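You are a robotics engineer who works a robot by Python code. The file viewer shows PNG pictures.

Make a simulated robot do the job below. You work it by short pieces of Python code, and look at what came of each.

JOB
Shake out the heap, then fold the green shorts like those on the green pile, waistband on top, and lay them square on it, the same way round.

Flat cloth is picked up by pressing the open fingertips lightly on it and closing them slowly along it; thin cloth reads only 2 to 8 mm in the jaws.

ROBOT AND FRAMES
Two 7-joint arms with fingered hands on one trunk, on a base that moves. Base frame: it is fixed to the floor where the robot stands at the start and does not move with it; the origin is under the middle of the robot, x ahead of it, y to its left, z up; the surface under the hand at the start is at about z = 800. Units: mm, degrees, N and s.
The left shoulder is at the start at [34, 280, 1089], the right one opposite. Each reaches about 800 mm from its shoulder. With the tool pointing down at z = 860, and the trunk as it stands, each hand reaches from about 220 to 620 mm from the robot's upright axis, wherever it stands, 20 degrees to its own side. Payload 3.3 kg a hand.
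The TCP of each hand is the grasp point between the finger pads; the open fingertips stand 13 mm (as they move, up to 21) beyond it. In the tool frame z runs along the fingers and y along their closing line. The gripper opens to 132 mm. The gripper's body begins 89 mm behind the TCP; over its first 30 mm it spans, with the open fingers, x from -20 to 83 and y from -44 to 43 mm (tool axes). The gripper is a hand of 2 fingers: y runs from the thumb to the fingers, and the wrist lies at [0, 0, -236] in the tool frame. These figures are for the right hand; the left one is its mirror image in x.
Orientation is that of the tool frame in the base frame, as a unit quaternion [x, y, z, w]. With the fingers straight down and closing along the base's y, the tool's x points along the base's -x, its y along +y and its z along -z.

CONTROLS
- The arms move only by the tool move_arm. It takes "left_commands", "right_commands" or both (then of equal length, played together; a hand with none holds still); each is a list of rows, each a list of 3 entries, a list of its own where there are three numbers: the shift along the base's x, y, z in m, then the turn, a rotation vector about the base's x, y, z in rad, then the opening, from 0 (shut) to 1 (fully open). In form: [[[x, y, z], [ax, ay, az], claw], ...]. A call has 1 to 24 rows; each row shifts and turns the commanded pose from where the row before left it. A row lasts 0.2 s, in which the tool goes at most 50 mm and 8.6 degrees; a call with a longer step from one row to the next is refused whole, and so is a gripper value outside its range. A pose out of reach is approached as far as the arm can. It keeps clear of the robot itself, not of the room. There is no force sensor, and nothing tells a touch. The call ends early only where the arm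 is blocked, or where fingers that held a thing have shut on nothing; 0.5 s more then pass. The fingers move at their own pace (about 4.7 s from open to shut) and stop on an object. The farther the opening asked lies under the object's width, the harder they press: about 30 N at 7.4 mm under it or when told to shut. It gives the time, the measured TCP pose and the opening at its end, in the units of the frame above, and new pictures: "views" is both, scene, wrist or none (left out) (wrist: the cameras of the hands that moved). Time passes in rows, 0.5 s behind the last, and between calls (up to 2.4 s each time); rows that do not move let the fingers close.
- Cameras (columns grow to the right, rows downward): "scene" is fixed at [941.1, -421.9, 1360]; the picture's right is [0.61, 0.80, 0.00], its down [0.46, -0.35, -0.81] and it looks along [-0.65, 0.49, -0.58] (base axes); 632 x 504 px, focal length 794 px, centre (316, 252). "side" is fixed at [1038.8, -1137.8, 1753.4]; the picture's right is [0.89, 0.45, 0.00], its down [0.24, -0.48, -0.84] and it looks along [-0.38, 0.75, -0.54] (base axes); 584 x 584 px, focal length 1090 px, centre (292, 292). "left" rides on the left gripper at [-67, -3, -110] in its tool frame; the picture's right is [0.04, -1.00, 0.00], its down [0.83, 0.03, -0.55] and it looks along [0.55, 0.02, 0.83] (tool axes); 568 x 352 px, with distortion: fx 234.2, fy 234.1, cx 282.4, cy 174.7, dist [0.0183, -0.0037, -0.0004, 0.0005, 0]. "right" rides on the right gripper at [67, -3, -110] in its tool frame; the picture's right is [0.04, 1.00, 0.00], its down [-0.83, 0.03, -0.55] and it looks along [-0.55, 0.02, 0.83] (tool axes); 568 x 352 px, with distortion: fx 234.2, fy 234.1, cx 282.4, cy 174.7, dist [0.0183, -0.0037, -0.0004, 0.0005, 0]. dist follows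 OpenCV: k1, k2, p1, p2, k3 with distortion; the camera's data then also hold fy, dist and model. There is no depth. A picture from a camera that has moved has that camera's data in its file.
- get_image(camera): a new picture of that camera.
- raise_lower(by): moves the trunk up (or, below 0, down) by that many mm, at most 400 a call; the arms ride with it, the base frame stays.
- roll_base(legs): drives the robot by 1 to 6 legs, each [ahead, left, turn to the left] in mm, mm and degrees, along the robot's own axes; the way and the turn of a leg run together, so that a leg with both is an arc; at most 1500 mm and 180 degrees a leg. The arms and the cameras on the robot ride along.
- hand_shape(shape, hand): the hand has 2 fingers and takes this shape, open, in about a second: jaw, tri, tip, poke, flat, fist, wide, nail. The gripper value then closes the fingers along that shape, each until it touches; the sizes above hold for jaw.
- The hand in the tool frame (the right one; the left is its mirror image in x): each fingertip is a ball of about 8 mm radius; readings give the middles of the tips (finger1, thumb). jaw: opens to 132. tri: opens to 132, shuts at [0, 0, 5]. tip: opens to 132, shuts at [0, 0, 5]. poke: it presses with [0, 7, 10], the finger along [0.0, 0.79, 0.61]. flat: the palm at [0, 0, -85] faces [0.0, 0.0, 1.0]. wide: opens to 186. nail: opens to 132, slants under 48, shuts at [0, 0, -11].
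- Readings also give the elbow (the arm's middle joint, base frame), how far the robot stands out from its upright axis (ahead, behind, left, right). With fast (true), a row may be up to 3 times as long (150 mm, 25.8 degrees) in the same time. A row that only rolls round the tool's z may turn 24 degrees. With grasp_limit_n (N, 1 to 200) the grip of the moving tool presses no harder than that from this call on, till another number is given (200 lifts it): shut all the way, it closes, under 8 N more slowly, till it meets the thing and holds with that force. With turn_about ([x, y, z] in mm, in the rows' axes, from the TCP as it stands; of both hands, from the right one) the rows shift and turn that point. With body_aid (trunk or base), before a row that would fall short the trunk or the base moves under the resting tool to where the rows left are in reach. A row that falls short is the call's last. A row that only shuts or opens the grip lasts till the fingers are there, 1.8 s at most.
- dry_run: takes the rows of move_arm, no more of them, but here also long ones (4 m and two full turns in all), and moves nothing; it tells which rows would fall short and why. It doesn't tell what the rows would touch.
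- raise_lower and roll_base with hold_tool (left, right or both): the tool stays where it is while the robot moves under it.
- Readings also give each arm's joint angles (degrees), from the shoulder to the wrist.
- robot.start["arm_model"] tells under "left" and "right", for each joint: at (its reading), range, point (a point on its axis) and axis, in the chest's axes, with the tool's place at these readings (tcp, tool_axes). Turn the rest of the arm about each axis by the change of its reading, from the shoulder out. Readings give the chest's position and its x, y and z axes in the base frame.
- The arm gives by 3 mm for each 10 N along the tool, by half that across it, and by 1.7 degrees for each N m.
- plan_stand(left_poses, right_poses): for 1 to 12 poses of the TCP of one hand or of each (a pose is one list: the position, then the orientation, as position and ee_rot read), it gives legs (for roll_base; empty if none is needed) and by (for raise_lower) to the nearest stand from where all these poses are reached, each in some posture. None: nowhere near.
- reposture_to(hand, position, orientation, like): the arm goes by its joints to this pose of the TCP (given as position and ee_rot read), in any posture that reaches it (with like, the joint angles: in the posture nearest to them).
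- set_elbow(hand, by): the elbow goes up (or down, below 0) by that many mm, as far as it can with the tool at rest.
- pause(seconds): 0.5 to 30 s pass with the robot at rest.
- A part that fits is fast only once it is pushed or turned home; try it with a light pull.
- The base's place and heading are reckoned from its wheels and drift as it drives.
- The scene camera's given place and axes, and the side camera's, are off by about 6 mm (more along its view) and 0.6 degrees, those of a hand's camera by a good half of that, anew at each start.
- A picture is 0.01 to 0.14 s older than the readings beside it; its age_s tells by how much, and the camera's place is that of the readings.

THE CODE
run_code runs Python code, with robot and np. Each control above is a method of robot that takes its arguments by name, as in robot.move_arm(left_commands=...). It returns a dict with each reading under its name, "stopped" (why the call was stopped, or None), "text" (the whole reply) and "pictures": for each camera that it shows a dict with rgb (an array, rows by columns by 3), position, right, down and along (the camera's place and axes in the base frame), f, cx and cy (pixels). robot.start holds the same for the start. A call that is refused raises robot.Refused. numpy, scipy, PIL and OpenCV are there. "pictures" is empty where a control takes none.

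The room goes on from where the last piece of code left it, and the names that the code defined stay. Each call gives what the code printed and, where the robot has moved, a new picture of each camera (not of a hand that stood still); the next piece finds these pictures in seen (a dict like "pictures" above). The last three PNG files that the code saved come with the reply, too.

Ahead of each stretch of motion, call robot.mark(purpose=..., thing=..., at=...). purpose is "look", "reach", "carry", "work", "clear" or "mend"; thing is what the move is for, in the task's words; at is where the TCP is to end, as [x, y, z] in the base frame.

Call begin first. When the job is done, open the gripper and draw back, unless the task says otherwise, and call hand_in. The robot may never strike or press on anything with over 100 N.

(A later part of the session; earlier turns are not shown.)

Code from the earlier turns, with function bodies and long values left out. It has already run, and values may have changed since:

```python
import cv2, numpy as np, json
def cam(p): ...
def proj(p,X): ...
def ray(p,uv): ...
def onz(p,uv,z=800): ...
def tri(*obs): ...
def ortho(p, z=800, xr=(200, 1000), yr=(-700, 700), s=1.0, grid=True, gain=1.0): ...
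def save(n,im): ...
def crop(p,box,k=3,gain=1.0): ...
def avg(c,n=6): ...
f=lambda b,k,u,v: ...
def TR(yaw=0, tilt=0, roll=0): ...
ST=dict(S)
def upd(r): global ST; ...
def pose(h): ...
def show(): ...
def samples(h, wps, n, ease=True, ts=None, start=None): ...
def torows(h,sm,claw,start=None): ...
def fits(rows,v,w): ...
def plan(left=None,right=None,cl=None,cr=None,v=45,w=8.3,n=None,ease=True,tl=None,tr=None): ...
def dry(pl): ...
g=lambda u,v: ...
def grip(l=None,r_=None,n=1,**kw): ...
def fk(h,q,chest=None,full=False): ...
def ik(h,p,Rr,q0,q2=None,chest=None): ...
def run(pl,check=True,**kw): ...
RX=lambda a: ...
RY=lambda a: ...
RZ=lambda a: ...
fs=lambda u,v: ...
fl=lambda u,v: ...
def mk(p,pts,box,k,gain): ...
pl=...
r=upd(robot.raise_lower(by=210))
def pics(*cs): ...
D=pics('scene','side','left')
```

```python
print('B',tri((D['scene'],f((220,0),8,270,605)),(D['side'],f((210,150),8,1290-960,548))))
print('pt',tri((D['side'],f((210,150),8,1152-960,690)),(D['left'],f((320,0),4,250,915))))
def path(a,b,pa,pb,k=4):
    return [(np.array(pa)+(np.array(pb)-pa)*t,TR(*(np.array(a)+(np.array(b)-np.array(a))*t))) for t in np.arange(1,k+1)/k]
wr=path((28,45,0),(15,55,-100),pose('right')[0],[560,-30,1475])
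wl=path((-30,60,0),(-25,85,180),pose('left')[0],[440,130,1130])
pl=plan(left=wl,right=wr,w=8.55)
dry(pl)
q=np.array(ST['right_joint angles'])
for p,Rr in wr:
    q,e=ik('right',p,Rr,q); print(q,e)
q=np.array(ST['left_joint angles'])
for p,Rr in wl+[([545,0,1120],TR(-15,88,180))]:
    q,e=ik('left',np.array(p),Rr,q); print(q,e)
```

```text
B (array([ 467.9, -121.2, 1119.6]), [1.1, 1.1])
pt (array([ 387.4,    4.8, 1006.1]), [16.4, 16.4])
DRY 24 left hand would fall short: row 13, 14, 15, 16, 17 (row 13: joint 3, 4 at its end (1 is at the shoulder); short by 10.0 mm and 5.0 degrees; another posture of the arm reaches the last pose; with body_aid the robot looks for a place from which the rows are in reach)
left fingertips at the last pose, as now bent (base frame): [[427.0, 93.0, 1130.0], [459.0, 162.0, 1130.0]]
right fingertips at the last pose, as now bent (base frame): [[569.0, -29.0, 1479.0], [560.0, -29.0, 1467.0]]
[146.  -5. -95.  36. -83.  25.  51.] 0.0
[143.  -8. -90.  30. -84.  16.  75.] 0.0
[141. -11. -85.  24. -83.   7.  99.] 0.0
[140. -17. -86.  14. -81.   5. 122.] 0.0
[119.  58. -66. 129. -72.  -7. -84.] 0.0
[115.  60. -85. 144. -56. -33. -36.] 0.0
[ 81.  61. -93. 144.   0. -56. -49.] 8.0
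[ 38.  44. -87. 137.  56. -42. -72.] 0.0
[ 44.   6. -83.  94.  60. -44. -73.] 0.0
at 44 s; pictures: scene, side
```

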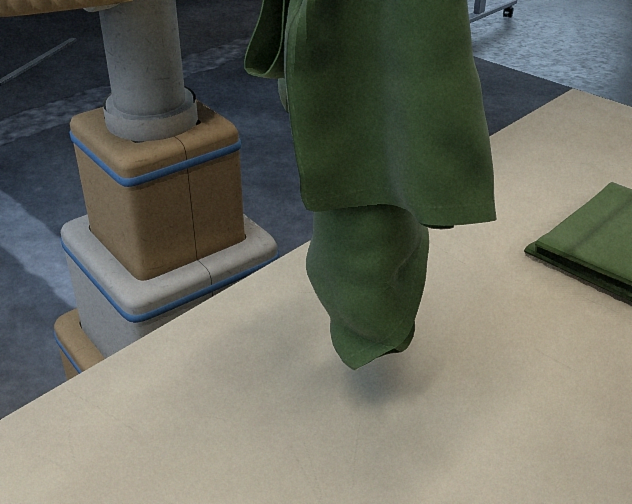

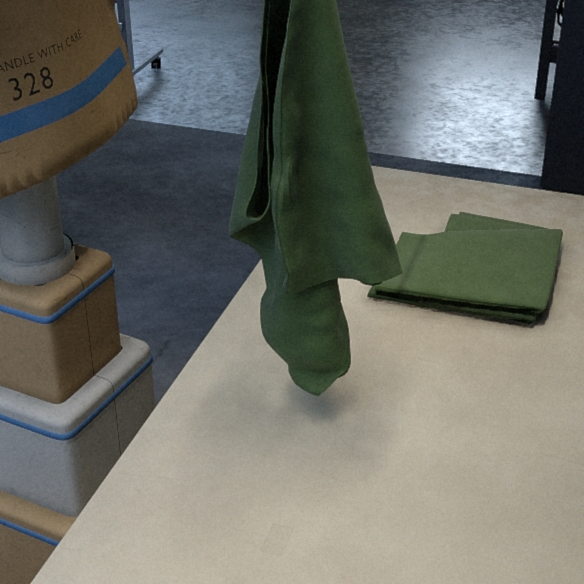

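```python
wr=path((28,45,0),(15,56,-100),pose('right')[0],[545,-35,1470])
wl=[([500,270,1380],TR(-25,66,45)),([530,270,1290],TR(-25,72,90)),([520,220,1190],TR(-27,79,135)),([470,135,1125],TR(-30,85,180))]
pl=plan(left=wl,right=wr,w=8.55)
dry(pl)
robot.mark(purpose='reach',thing='second waist corner of the green shorts',at=[510,30,1125])
r=run(pl); show()
```

```text
DRY 24 every row is in reach
left fingertips at the last pose, as now bent (base frame): [[454.0, 99.0, 1125.0], [491.0, 165.0, 1125.0]]
right fingertips at the last pose, as now bent (base frame): [[555.0, -36.0, 1475.0], [547.0, -35.0, 1463.0]]
left [ 469.2  134.6 1125.3] z [ 0.86 -0.5  -0.08] y [-0.5  -0.87  0.  ] w 59.5 tips [[0.5, 38.5, 5.0], [0.0, -37.7, 3.8]] q [48.0, 52.0, -88.9, 130.4, 38.7, -35.9, -48.5] elb [171.0, 492.0, 1164.0]
right [ 545.7  -36.5 1470.8] z [ 0.8   0.21 -0.56] y [ 0.58 -0.03  0.82] w 0.0 tips [[0.0, 8.8, 6.2], [-0.8, -5.7, 6.2]] q [144.5, -2.3, -96.4, 51.8, -74.1, 10.1, 147.1] elb [194.0, -240.0, 1533.0]
clock 49.4 stopped None base [2.7, -3.8, -0.2] chest [5.9, 1.7, 1298.8]
at 49 s; pictures: scene, right, left, side
```

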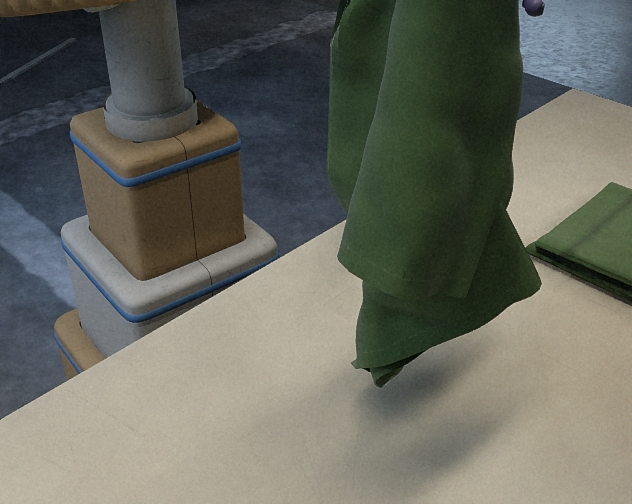

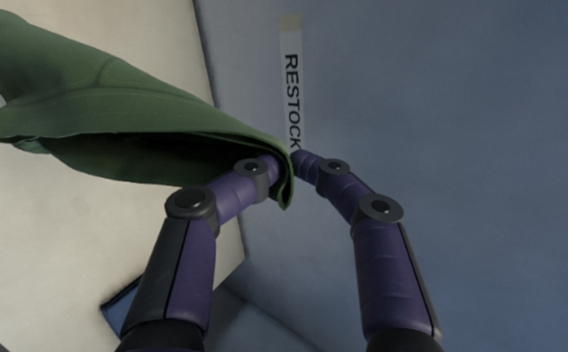

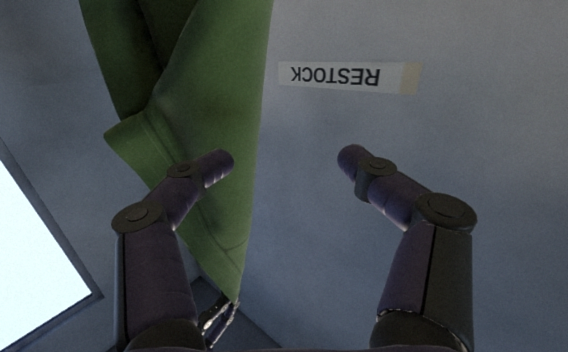

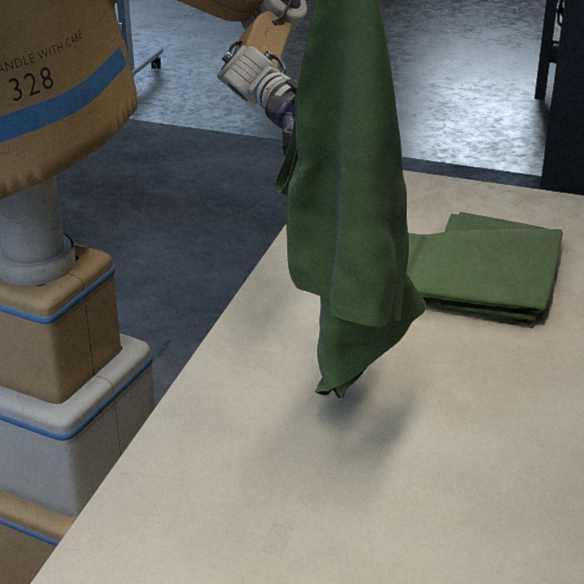

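```python
E1=pics('scene','side','left','right')
E2=pics('scene','side','left','right')
save('a.png',np.vstack([np.hstack([crop(E['left'],(60,40,300,240),3,2.4),crop(E['side'],(250,110,350,210),6,2.4),crop(E['right'],(0,0,200,200),3,2.0)]) for E in (E1,E2)]))
save('b.png',np.hstack([crop(E2['scene'],(300,0,560,400),2,2.4),crop(E2['side'],(240,0,440,400),2,2.4)]))
```

```text
at 53 s; pictures: a.png, b.png
```

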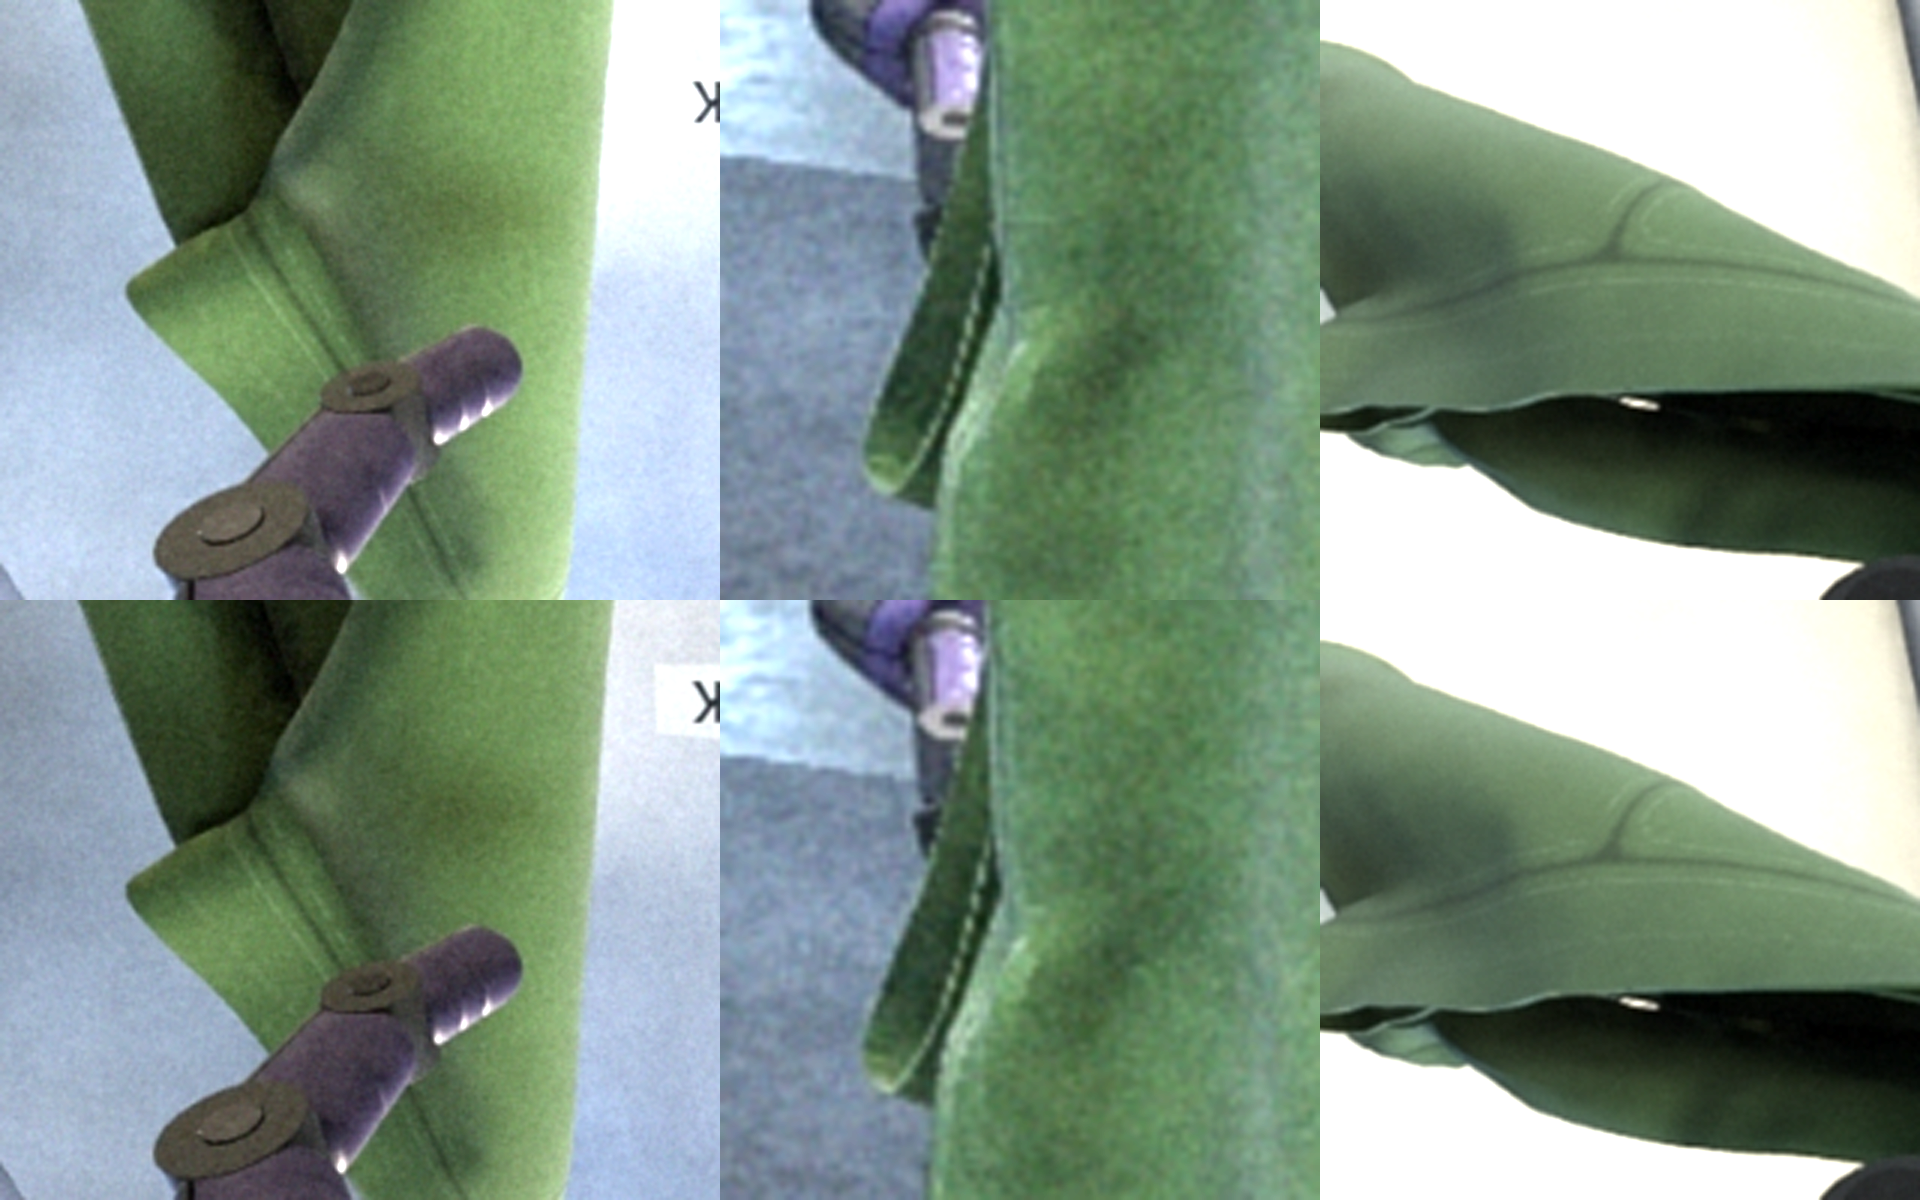

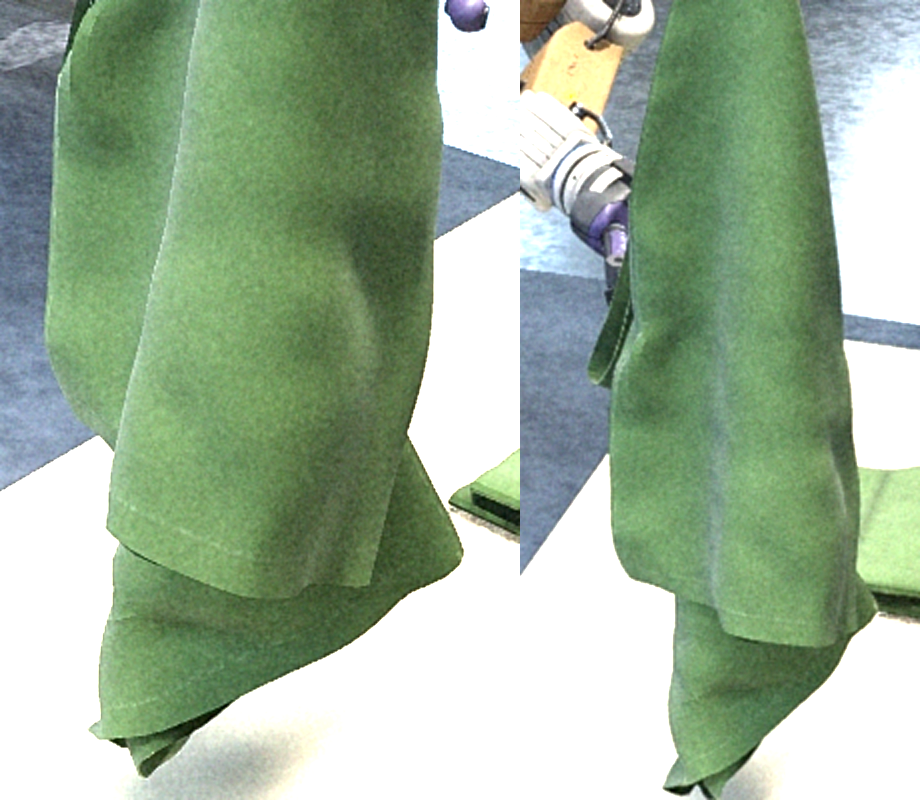

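```python
fl=lambda u,v:f((60,40),3,u,v-600); fs=lambda u,v:f((250,110),6,u-720,v-600)
cB,e=tri((E2['left'],fl(128,888)),(E2['side'],fs(880,1088))); print(cB,e)
def ondist(p,uv,X0,d):
    C,dd=ray(p,uv); b=np.dot(C-X0,dd); c=np.dot(C-X0,C-X0)-d*d; D=b*b-c
    if D<0: return [C-b*dd]
    return [(C+(-b+s*np.sqrt(D))*dd).round(1) for s in (-1,1)]
for X in ondist(E2['left'],fl(250,815),cB,41): print('junction cand',X,X-cB,(proj(E2['side'],X)-(250,110))*6+(720,600))
for uv in [(200,965),(268,1050),(350,1180)]:
    print(min((tri((E2['left'],fl(*uv)),(E2['side'],fs(880+(975-880)*t,1030+(720-1030)*t))) for t in np.linspace(-.1,1.1,40)),key=lambda t:t[1][0]))
```

```text
[ 479.3  -81.5 1141. ] [2.7, 2.7]
junction cand [ 515.63817162  -64.76563488 1124.78366535] [ 36.33817162  16.73436512 -16.21633465] [1060.47527248 1153.30822686]
(array([ 488.8,  -81.7, 1176. ]), [0.1, 0.1])
(array([ 490.5,  -59.3, 1208.8]), [0.3, 0.3])
(array([ 411.2,  112.1, 1138.2]), [2.6, 2.6])
at 53 s; pictures: none, as the robot has not moved
```

```python
def short(pl):
    t=robot.dry_run(**{k:v[:24] for k,v in pl.items()})['text']; return ' | '.join(l[:150] for l in t.split('\n') if 'fingertips at' not in l)
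for tgt,a in [([570,40,1470],(20,50,-125)),([570,60,1460],(25,55,-135)),([560,20,1470],(10,45,-120)),([580,80,1450],(25,60,-135)),([560,40,1460],(20,35,-130))]:
    q,e=ik('right',np.array(tgt),TR(*a),np.array(ST['right_joint angles']),q2=-8)
    print(tgt,a,q,e,short(plan(right=[(tgt,TR(*a))])))
for g_,az in [([520,0,1145],0),([520,0,1145],15),([520,40,1145],15),([520,40,1145],25),([500,-60,1145],0),([520,-20,1145],10)]:
    Rr=TR(az,90,180); d=Rr.as_matrix()[:,2]; g_=np.array(g_,float)
    print(g_,az,short(plan(left=[(g_-55*d,Rr),(g_,Rr)])))
```

```text
[570, 40, 1470] (20, 50, -125) [ 142.  -23. -125.   21.  -57.   43.  172.] 18.3 right hand would fall short: row 3, 4 (row 3: the arm would meet the robot's body; short by 27.0 mm and 8.0 degrees; the last pose is in reach with th
[570, 60, 1460] (25, 55, -135) [ 139.  -23. -111.   19.  -61.   31.  172.] 8.0 right hand would fall short: row 4, 5 (row 4: the arm would meet the robot's body; short by 26.0 mm and 8.0 degrees; the last pose is in reach with th
[560, 20, 1470] (10, 45, -120) [ 145.  -23. -127.   25.  -63.   44.  172.] 31.1 right hand would fall short: row 2, 3, 4, 5 (row 2: the arm would meet the robot's body; short by 5.0 mm and 2.0 degrees; no clear posture reaches the
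[580, 80, 1450] (25, 60, -135) [ 136.  -23. -104.   22.  -60.   19.  172.] 2.6 right hand would fall short: row 4, 5 (row 4: the arm would meet the robot's body; short by 32.0 mm and 8.0 degrees; the last pose is in reach with th
[560, 40, 1460] (20, 35, -130) [ 142.  -23. -128.   20.  -62.   54.  172.] 52.1 right hand would fall short: row 2, 3, 4, 5, 6 (row 2: the arm would meet the robot's body; short by 7.0 mm and 3.0 degrees; no clear posture reaches 
[ 520.    0. 1145.] 0 left hand would fall short: row 4, 5 (row 4: the arm would meet the robot's body; short by 9.0 mm and 3.0 degrees; another posture of the arm reaches 
[ 520.    0. 1145.] 15 left hand would fall short: row 4, 5, 6, 7 (row 4: the arm would meet the robot's body; short by 5.0 mm and 1.0 degrees; another posture of the arm re
[ 520.   40. 1145.] 15 left hand would fall short: row 5, 6, 7 (row 5: the arm would meet the robot's body; short by 10.0 mm and 6.0 degrees; another posture of the arm reac
[ 520.   40. 1145.] 25 left hand would fall short: row 5, 6, 7, 8 (row 5: the arm would meet the robot's body; short by 12.0 mm and 7.0 degrees; the last pose is in reach wi
[ 500.  -60. 1145.] 0 left hand would fall short: row 5, 6, 7, 8 (row 5: the arm would meet the robot's body; short by 30.0 mm and 4.0 degrees; another posture of the arm r
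[ 520.  -20. 1145.] 10 left hand would fall short: row 4, 5, 6, 7 (row 4: the arm would meet the robot's body; short by 4.0 mm and 1.0 degrees; another posture of the arm re
at 53 s; pictures: scene, side
```

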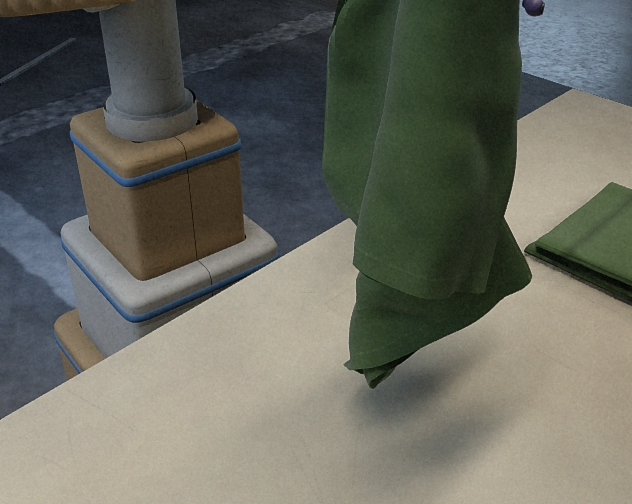

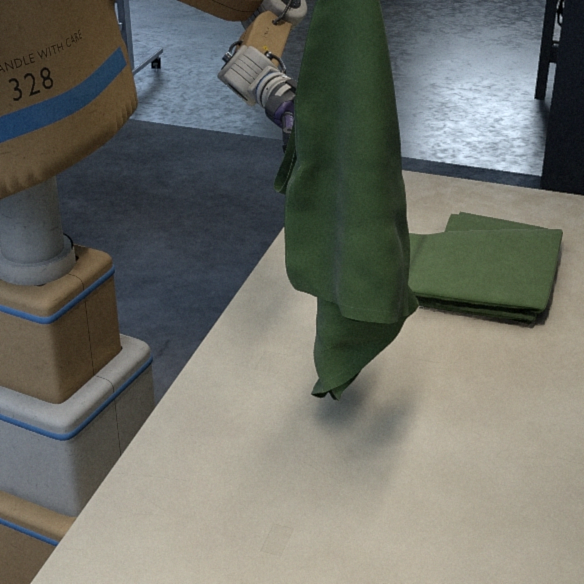

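```python
for tgt,a in [([620,-20,1470],(20,70,-160)),([620,-10,1470],(25,80,-170)),([600,0,1470],(30,75,-175)),([620,-20,1470],(15,65,-150)),([640,-10,1470],(20,85,-165)),([600,20,1470],(35,80,-180))]:
    q=np.array(ST['right_joint angles']); w=path((15,56,-100),a,pose('right')[0],tgt)
    for p,Rr in w: q,e=ik('right',p,Rr,q)
    print(tgt,a,q,e,short(plan(right=w)))
for g_,az in [([550,0,1145],-20),([550,0,1145],-10),([550,0,1145],0),([560,-30,1145],-20),([560,-30,1145],-10),([580,-60,1145],-10),([580,-60,1145],0),([580,-60,1145],10)]:
    Rr=TR(az,90,180); d=Rr.as_matrix()[:,2]; g_=np.array(g_,float)
    print(g_,az,short(plan(left=[(g_-45*d,Rr),(g_,Rr)])))
```

```text
[620, -20, 1470] (20, 70, -160) [115.  -0. -51.  49. -68. -38. 172.] 0.0 every row is in reach
[620, -10, 1470] (25, 80, -170) [101.   5. -42.  68. -58. -46. 172.] 0.0 every row is in reach
[600, 0, 1470] (30, 75, -175) [101.  -0. -28.  63. -69. -49. 172.] 0.0 every row is in reach
[620, -20, 1470] (15, 65, -150) [129.  -8. -74.  30. -68. -17. 172.] 0.0 every row is in reach
[640, -10, 1470] (20, 85, -165) [104.   7. -57.  69. -45. -46. 172.] 0.0 every row is in reach
[600, 20, 1470] (35, 80, -180) [ 96.   1. -31.  68. -60. -43. 172.] 0.0 every row is in reach
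[ 550.    0. 1145.] -20 every row is in reach
[ 550.    0. 1145.] -10 every row is in reach
[ 550.    0. 1145.] 0 left hand would fall short: row 5 (row 5: the arm would meet the robot's body; short by 18.0 mm and 7.0 degrees; another posture of the arm reaches th
[ 560.  -30. 1145.] -20 every row is in reach
[ 560.  -30. 1145.] -10 every row is in reach
[ 580.  -60. 1145.] -10 every row is in reach
[ 580.  -60. 1145.] 0 left hand would fall short: row 6, 7 (row 6: the arm would meet the robot's body; short by 25.0 mm and 5.0 degrees; another posture of the arm reaches
[ 580.  -60. 1145.] 10 left hand would fall short: row 5, 6, 7, 8, 9 (row 5: the arm would meet the robot's body; short by 9.0 mm and 2.0 degrees; no clear posture reaches t
at 53 s; pictures: scene, side
```

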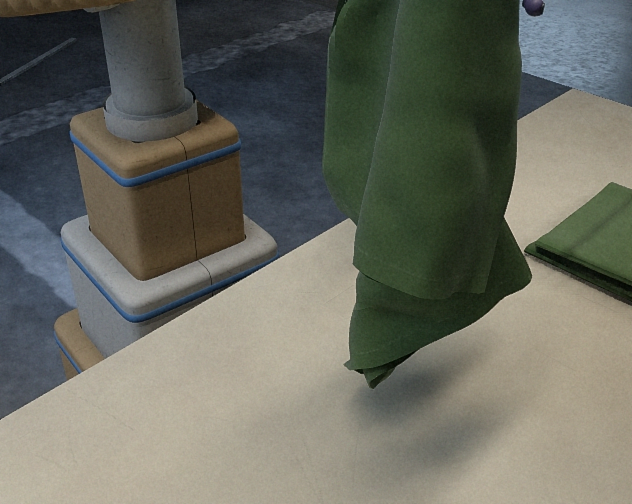

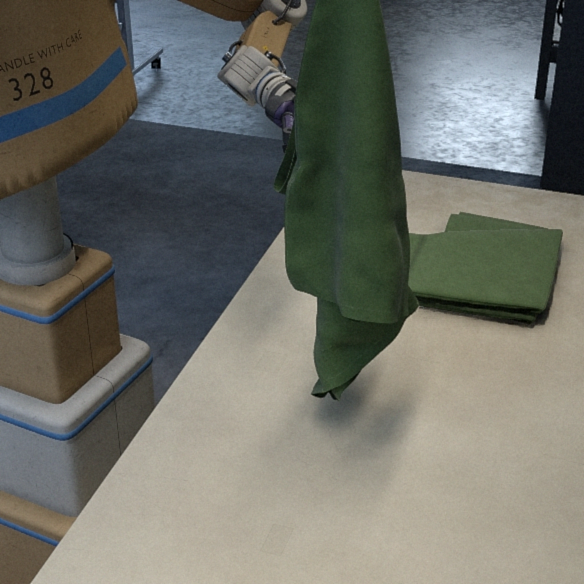

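```python
for a in [(12,70,-172),(16,70,-172),(20,72,-172)]:
    w=path((15,56,-100),a,pose('right')[0],[625,-15,1470]); pl=plan(right=w,w=7.5); s=short(pl); print(a,s)
    if 'every row' in s: break
robot.mark(purpose='work',thing='green shorts (turn the second waist corner toward the left hand)',at=[625,-15,1470])
r=run(pl); show()
```

```text
(12, 70, -172) every row is in reach
left [ 469.2  134.6 1125.5] z [ 0.86 -0.5  -0.08] y [-0.5  -0.87 -0.  ] w 59.5 tips [[0.5, 38.5, 5.0], [0.0, -37.7, 3.8]] q [47.9, 52.0, -88.9, 130.5, 38.7, -35.9, -48.7] elb [171.0, 492.0, 1164.0]
right [ 624.8  -15.1 1469.6] z [ 0.92  0.19 -0.34] y [ 0.25 -0.96  0.13] w 0.0 tips [[0.0, 8.8, 6.2], [-0.8, -5.7, 6.2]] q [111.1, -8.7, -34.3, 44.8, -65.1, -62.1, 174.5] elb [280.0, -220.0, 1422.0]
clock 55.2 stopped None base [2.7, -3.8, -0.2] chest [6.6, 1.8, 1298.8]
at 55 s; pictures: scene, right, side
```

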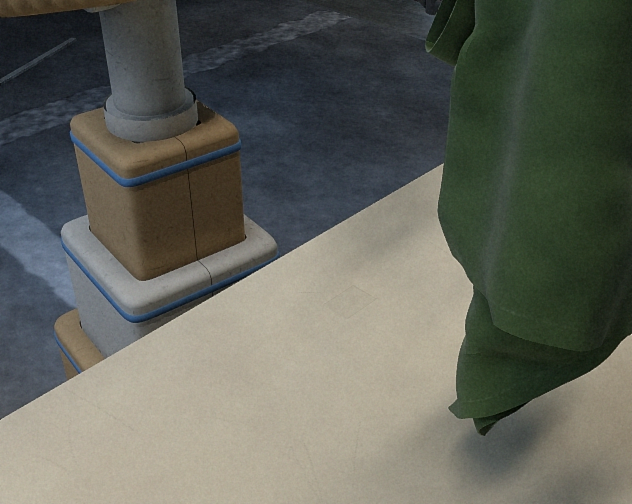

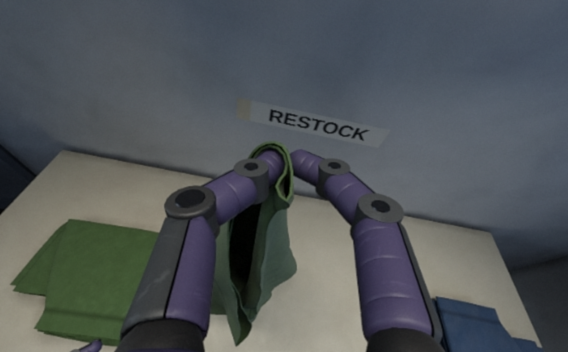

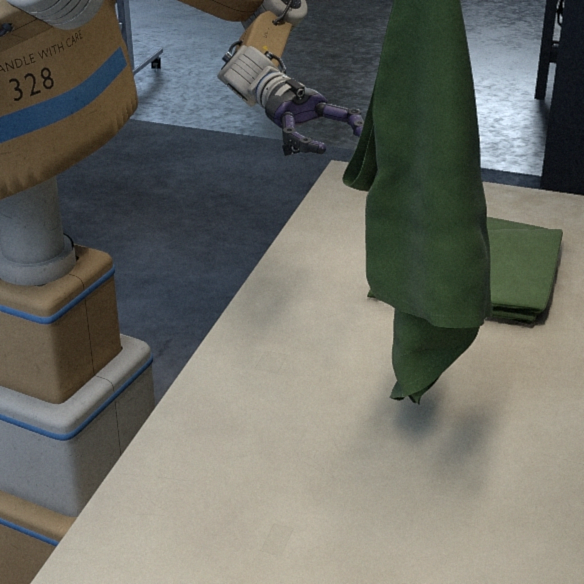

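```python
F=pics('scene','side','left','right'); F=pics('scene','side','left','right')
save('a.png',np.vstack([np.hstack([crop(F['left'],(120,40,300,220),4,2.4),crop(F['side'],(320,115,410,205),8,2.6)]),np.hstack([crop(F['scene'],(400,0,490,90),8,2.8),crop(F['right'],(190,232,310,352),6,2.4)])]))
```

```text
at 59 s; pictures: a.png
```

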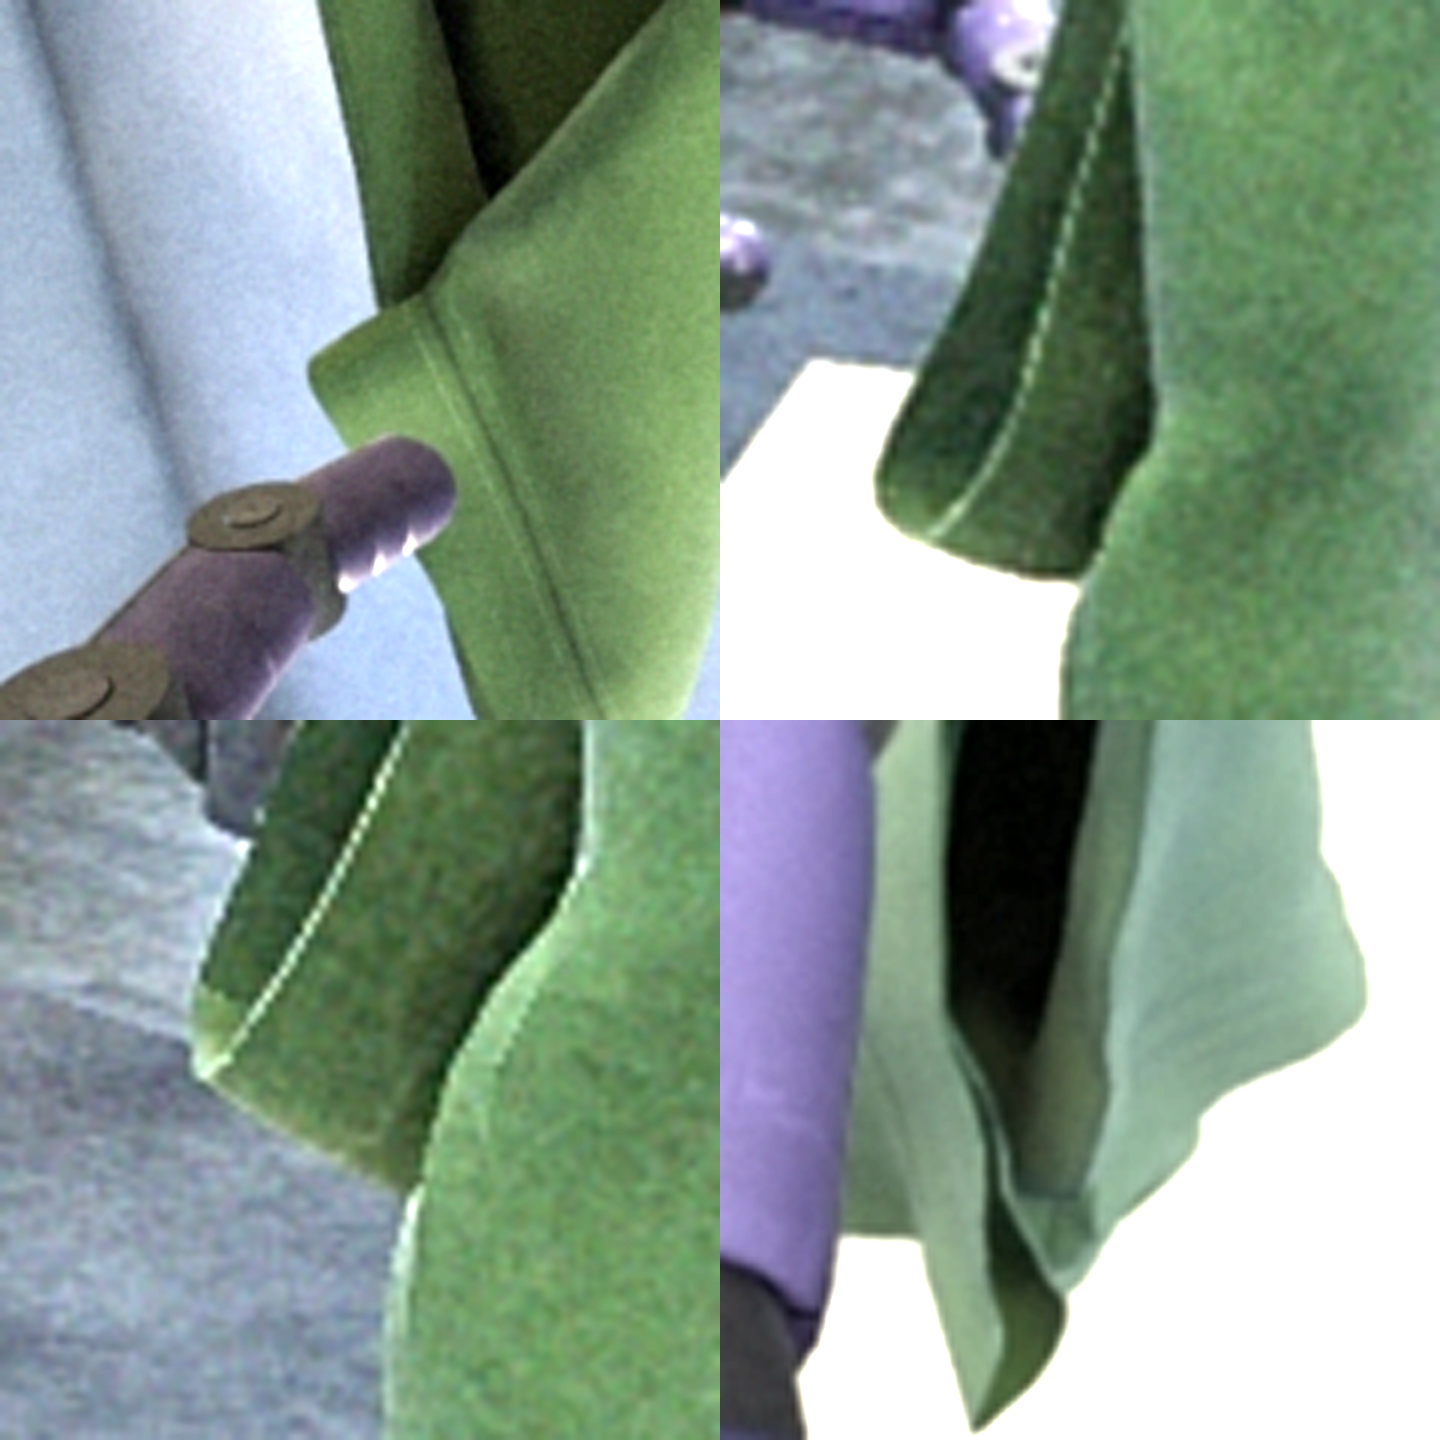

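```python
fl=lambda u,v:f((120,40),4,u,v); fs=lambda u,v:f((320,115),8,u-720,v); fc=lambda u,v:f((400,0),8,u,v-720); fr=lambda u,v:f((190,232),6,u-720,v-720)
cB,e=tri((F['left'],fl(309,362)),(F['side'],fs(905,528)),(F['scene'],fc(200,1075))); print(cB,e, proj(F['right'],cB),fr(975,1432))
print(tri((F['left'],fl(309,362)),(F['right'],fr(975,1432))))
print('junction',min((tri((F['left'],fl(422,292)),(F['scene'],fc(200+210*t,1075+120*t))) for t in np.linspace(0,1.3,40)),key=lambda t:t[1][0]))
print('junction',min((tri((F['left'],fl(422,292)),(F['side'],fs(930+150*t,545+40*t))) for t in np.linspace(0,1.6,40)),key=lambda t:t[1][0]))
print('seam end',min((tri((F['scene'],fc(405,1190)),(F['side'],fs(930+150*t,545+40*t))) for t in np.linspace(0,1.6,40)),key=lambda t:t[1][0]))
for uv in [(1022,390),(1060,260)]:
    print('edge',min((tri((F['side'],fs(*uv)),(F['scene'],fc(240+165*t,1050-320*t))) for t in np.linspace(0,1.3,40)),key=lambda t:t[1][0]))
```

```text
[ 547.4  -25.6 1147.4] [2.8, 3.1, 1.4] [236.15376304 345.3459804 ] (232.08333333333334, 350.25)
(array([ 542. ,  -21.2, 1148.3]), [1.7, 1.7])
junction (array([ 557.3,    8.9, 1128.1]), [3.6, 3.6])
junction (array([ 588.3,  -17.8, 1137.7]), [1.6, 1.6])
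seam end (array([ 528.6,   24.4, 1116.3]), [1.6, 1.6])
edge (array([ 565.4,  -27.2, 1172.4]), [0.1, 0.1])
edge (array([ 566.4,  -16.7, 1189.8]), [0.1, 0.1])
at 59 s; pictures: none, as the robot has not moved
```

```python
PB=np.array([567,-12,1157.])
for az in (10,5,0,-5,-10):
  for tilt in (75,90,105):
    Rr=TR(az,tilt,180); d=Rr.as_matrix()[:,2]; g_=PB-5*d
    pre=g_-45*np.array([np.cos(np.radians(15)),np.sin(np.radians(15)),0])
    print(az,tilt,short(plan(left=[(pre,TR(az-8,tilt,180)),(g_,Rr)],v=35))[:110])
```

```text
10 75 left hand would fall short: row 6, 7, 8, 9, 10 (row 6: the arm would meet the robot's body; short by 12.0 mm a
10 90 left hand would fall short: row 7, 8, 9, 10 (row 7: the arm would meet the robot's body; short by 15.0 mm and 
10 105 left hand would fall short: row 8, 9, 10, 11 (row 8: the arm would meet the robot's body; short by 12.0 mm and
5 75 left hand would fall short: row 7, 8, 9, 10 (row 7: the arm would meet the robot's body; short by 15.0 mm and 
5 90 left hand would fall short: row 8, 9, 10 (row 8: the arm would meet the robot's body; short by 12.0 mm and 3.0
5 105 left hand would fall short: row 8, 9, 10, 11 (row 8: the arm would meet the robot's body; short by 5.0 mm and 
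0 75 left hand would fall short: row 7, 8, 9 (row 7: the arm would meet the robot's body; short by 4.0 mm and 1.0 d
0 90 left hand would fall short: row 10 (row 10: the arm would meet the robot's body; short by 9.0 mm and 2.0 degre
0 105 left hand would fall short: row 10, 11, 12 (row 10: the arm would meet the robot's body; short by 9.0 mm and 2
-5 75 every row is in reach
-5 90 every row is in reach
-5 105 every row is in reach
-10 75 every row is in reach
-10 90 every row is in reach
-10 105 every row is in reach
at 62 s; pictures: scene, side
```

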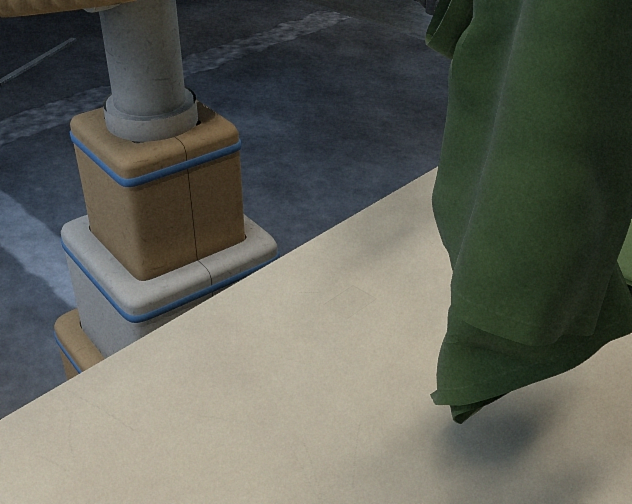

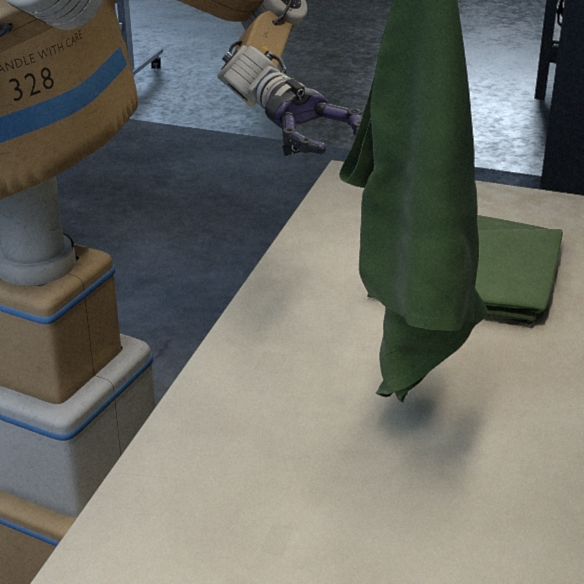

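```python
RB=TR(-6,95,180); dB=RB.as_matrix()[:,2]; GB=PB-5*dB
pre=GB-50*np.array([np.cos(np.radians(5)),np.sin(np.radians(5)),0])
robot.mark(purpose='reach',thing='second waist corner of the green shorts',at=GB.tolist())
r=run(plan(left=[([495,50,1140],TR(-22,90,180)),(pre,TR(-12,95,180)),(GB,RB)],v=35,cl=0.42)); show()
G=pics('left','side','scene','right')
save('a.png',np.vstack([np.hstack([crop(G['left'],(194,60,374,240),4,2.6),crop(G['side'],(310,115,400,205),8,2.6)]),np.hstack([crop(G['scene'],(390,0,480,90),8,2.8),crop(G['right'],(190,232,310,352),6,2.4)])]))
```

```text
left [ 561.9  -12.2 1156.3] z [ 0.99 -0.11  0.09] y [-0.11 -0.99 -0.  ] w 55.0 tips [[-0.1, 35.9, 5.3], [0.3, -36.2, 5.2]] q [39.4, -8.0, -73.7, 82.1, 66.9, -31.4, -86.3] elb [207.0, 213.0, 1084.0]
right [ 624.8  -17.  1470. ] z [ 0.92  0.19 -0.34] y [ 0.25 -0.96  0.13] w 0.0 tips [[0.0, 8.8, 6.2], [-0.8, -5.7, 6.2]] q [110.8, -8.7, -34.2, 45.3, -65.1, -62.5, 174.3] elb [281.0, -220.0, 1422.0]
clock 65.0 stopped None base [2.7, -3.8, -0.2] chest [6.9, -0.3, 1299.5]
at 65 s; pictures: scene, left, side, a.png
```

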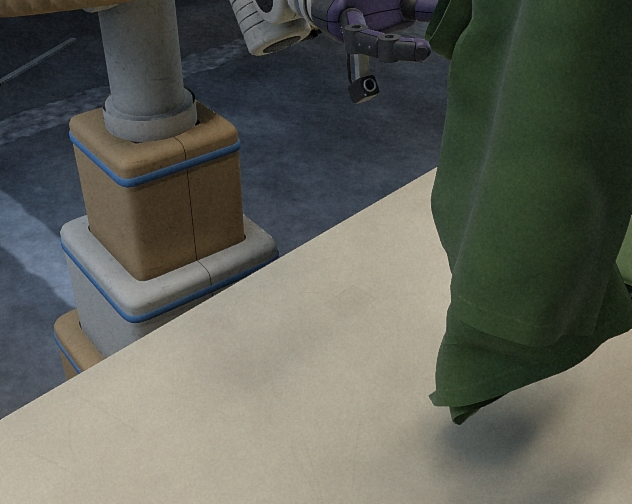

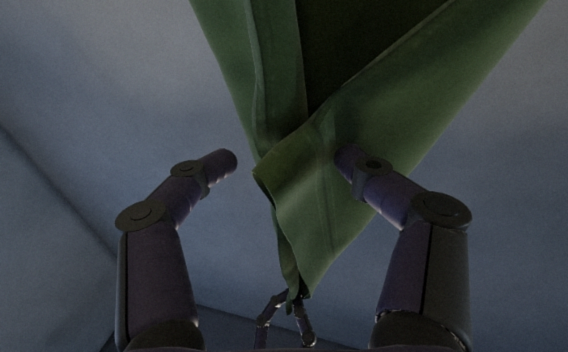

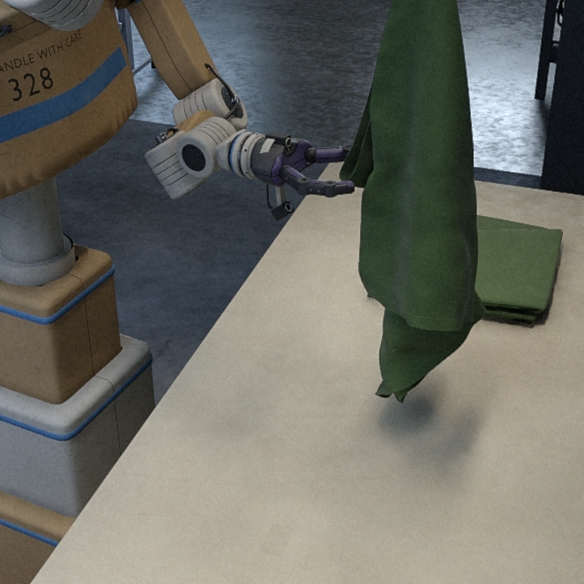

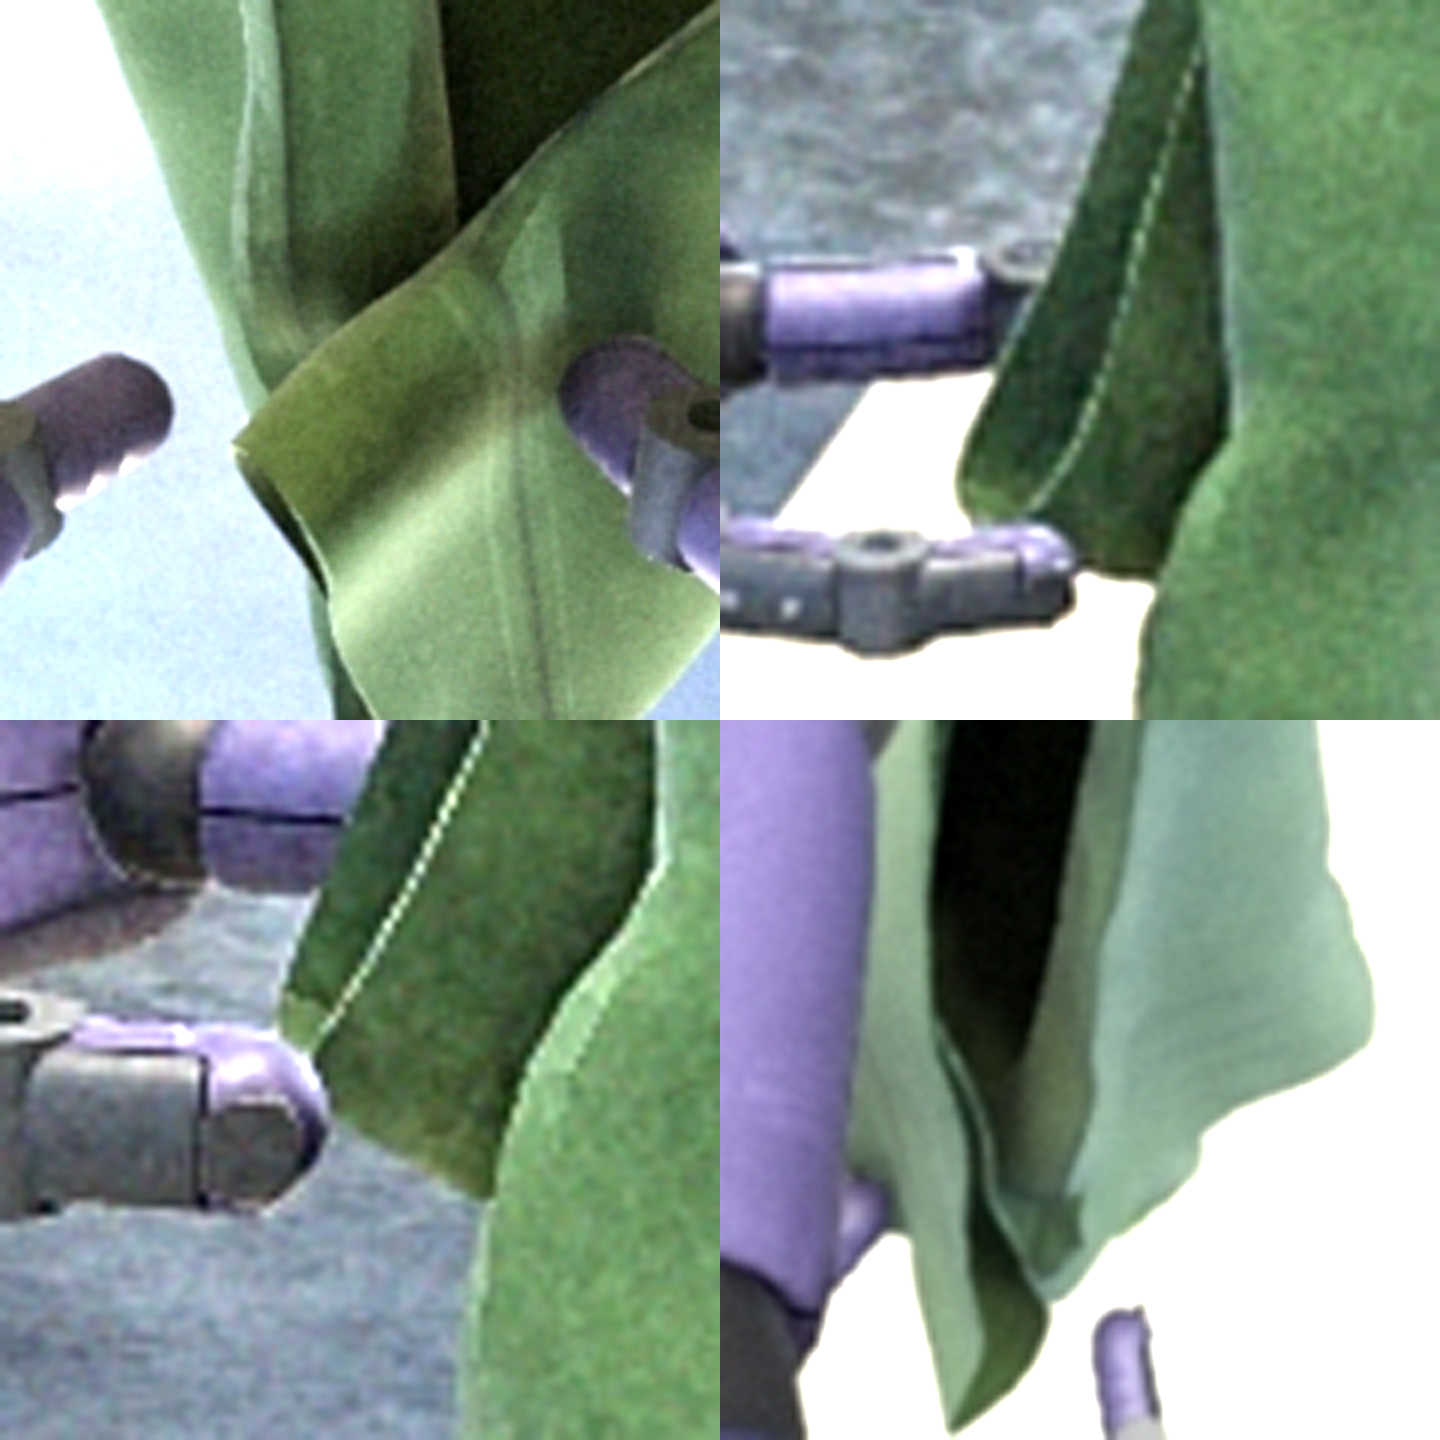

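```python
grip(l=0.0,n=2); show()
G=pics('left','side','scene','right')
save('a.png',np.vstack([np.hstack([crop(G['left'],(194,60,374,240),4,2.6),crop(G['side'],(310,115,400,205),8,2.6)]),np.hstack([crop(G['scene'],(390,0,480,90),8,2.8),crop(G['right'],(190,232,310,352),6,2.4)])]))
```

```text
left [ 561.9  -12.1 1156.2] z [ 0.99 -0.11  0.09] y [-0.11 -0.99 -0.  ] w 0.0 tips [[0.2, 12.3, 6.3], [0.1, -4.5, 6.2]] q [39.4, -8.0, -73.7, 82.1, 66.9, -31.4, -86.3] elb [207.0, 213.0, 1084.0]
right [ 624.8  -16.9 1470. ] z [ 0.92  0.19 -0.34] y [ 0.25 -0.96  0.13] w 0.0 tips [[0.0, 8.8, 6.2], [-0.8, -5.7, 6.2]] q [110.8, -8.7, -34.2, 45.3, -65.1, -62.5, 174.3] elb [281.0, -220.0, 1422.0]
clock 68.0 stopped None base [2.7, -3.8, -0.2] chest [6.9, -0.3, 1299.5]
at 68 s; pictures: scene, left, side, a.png
```

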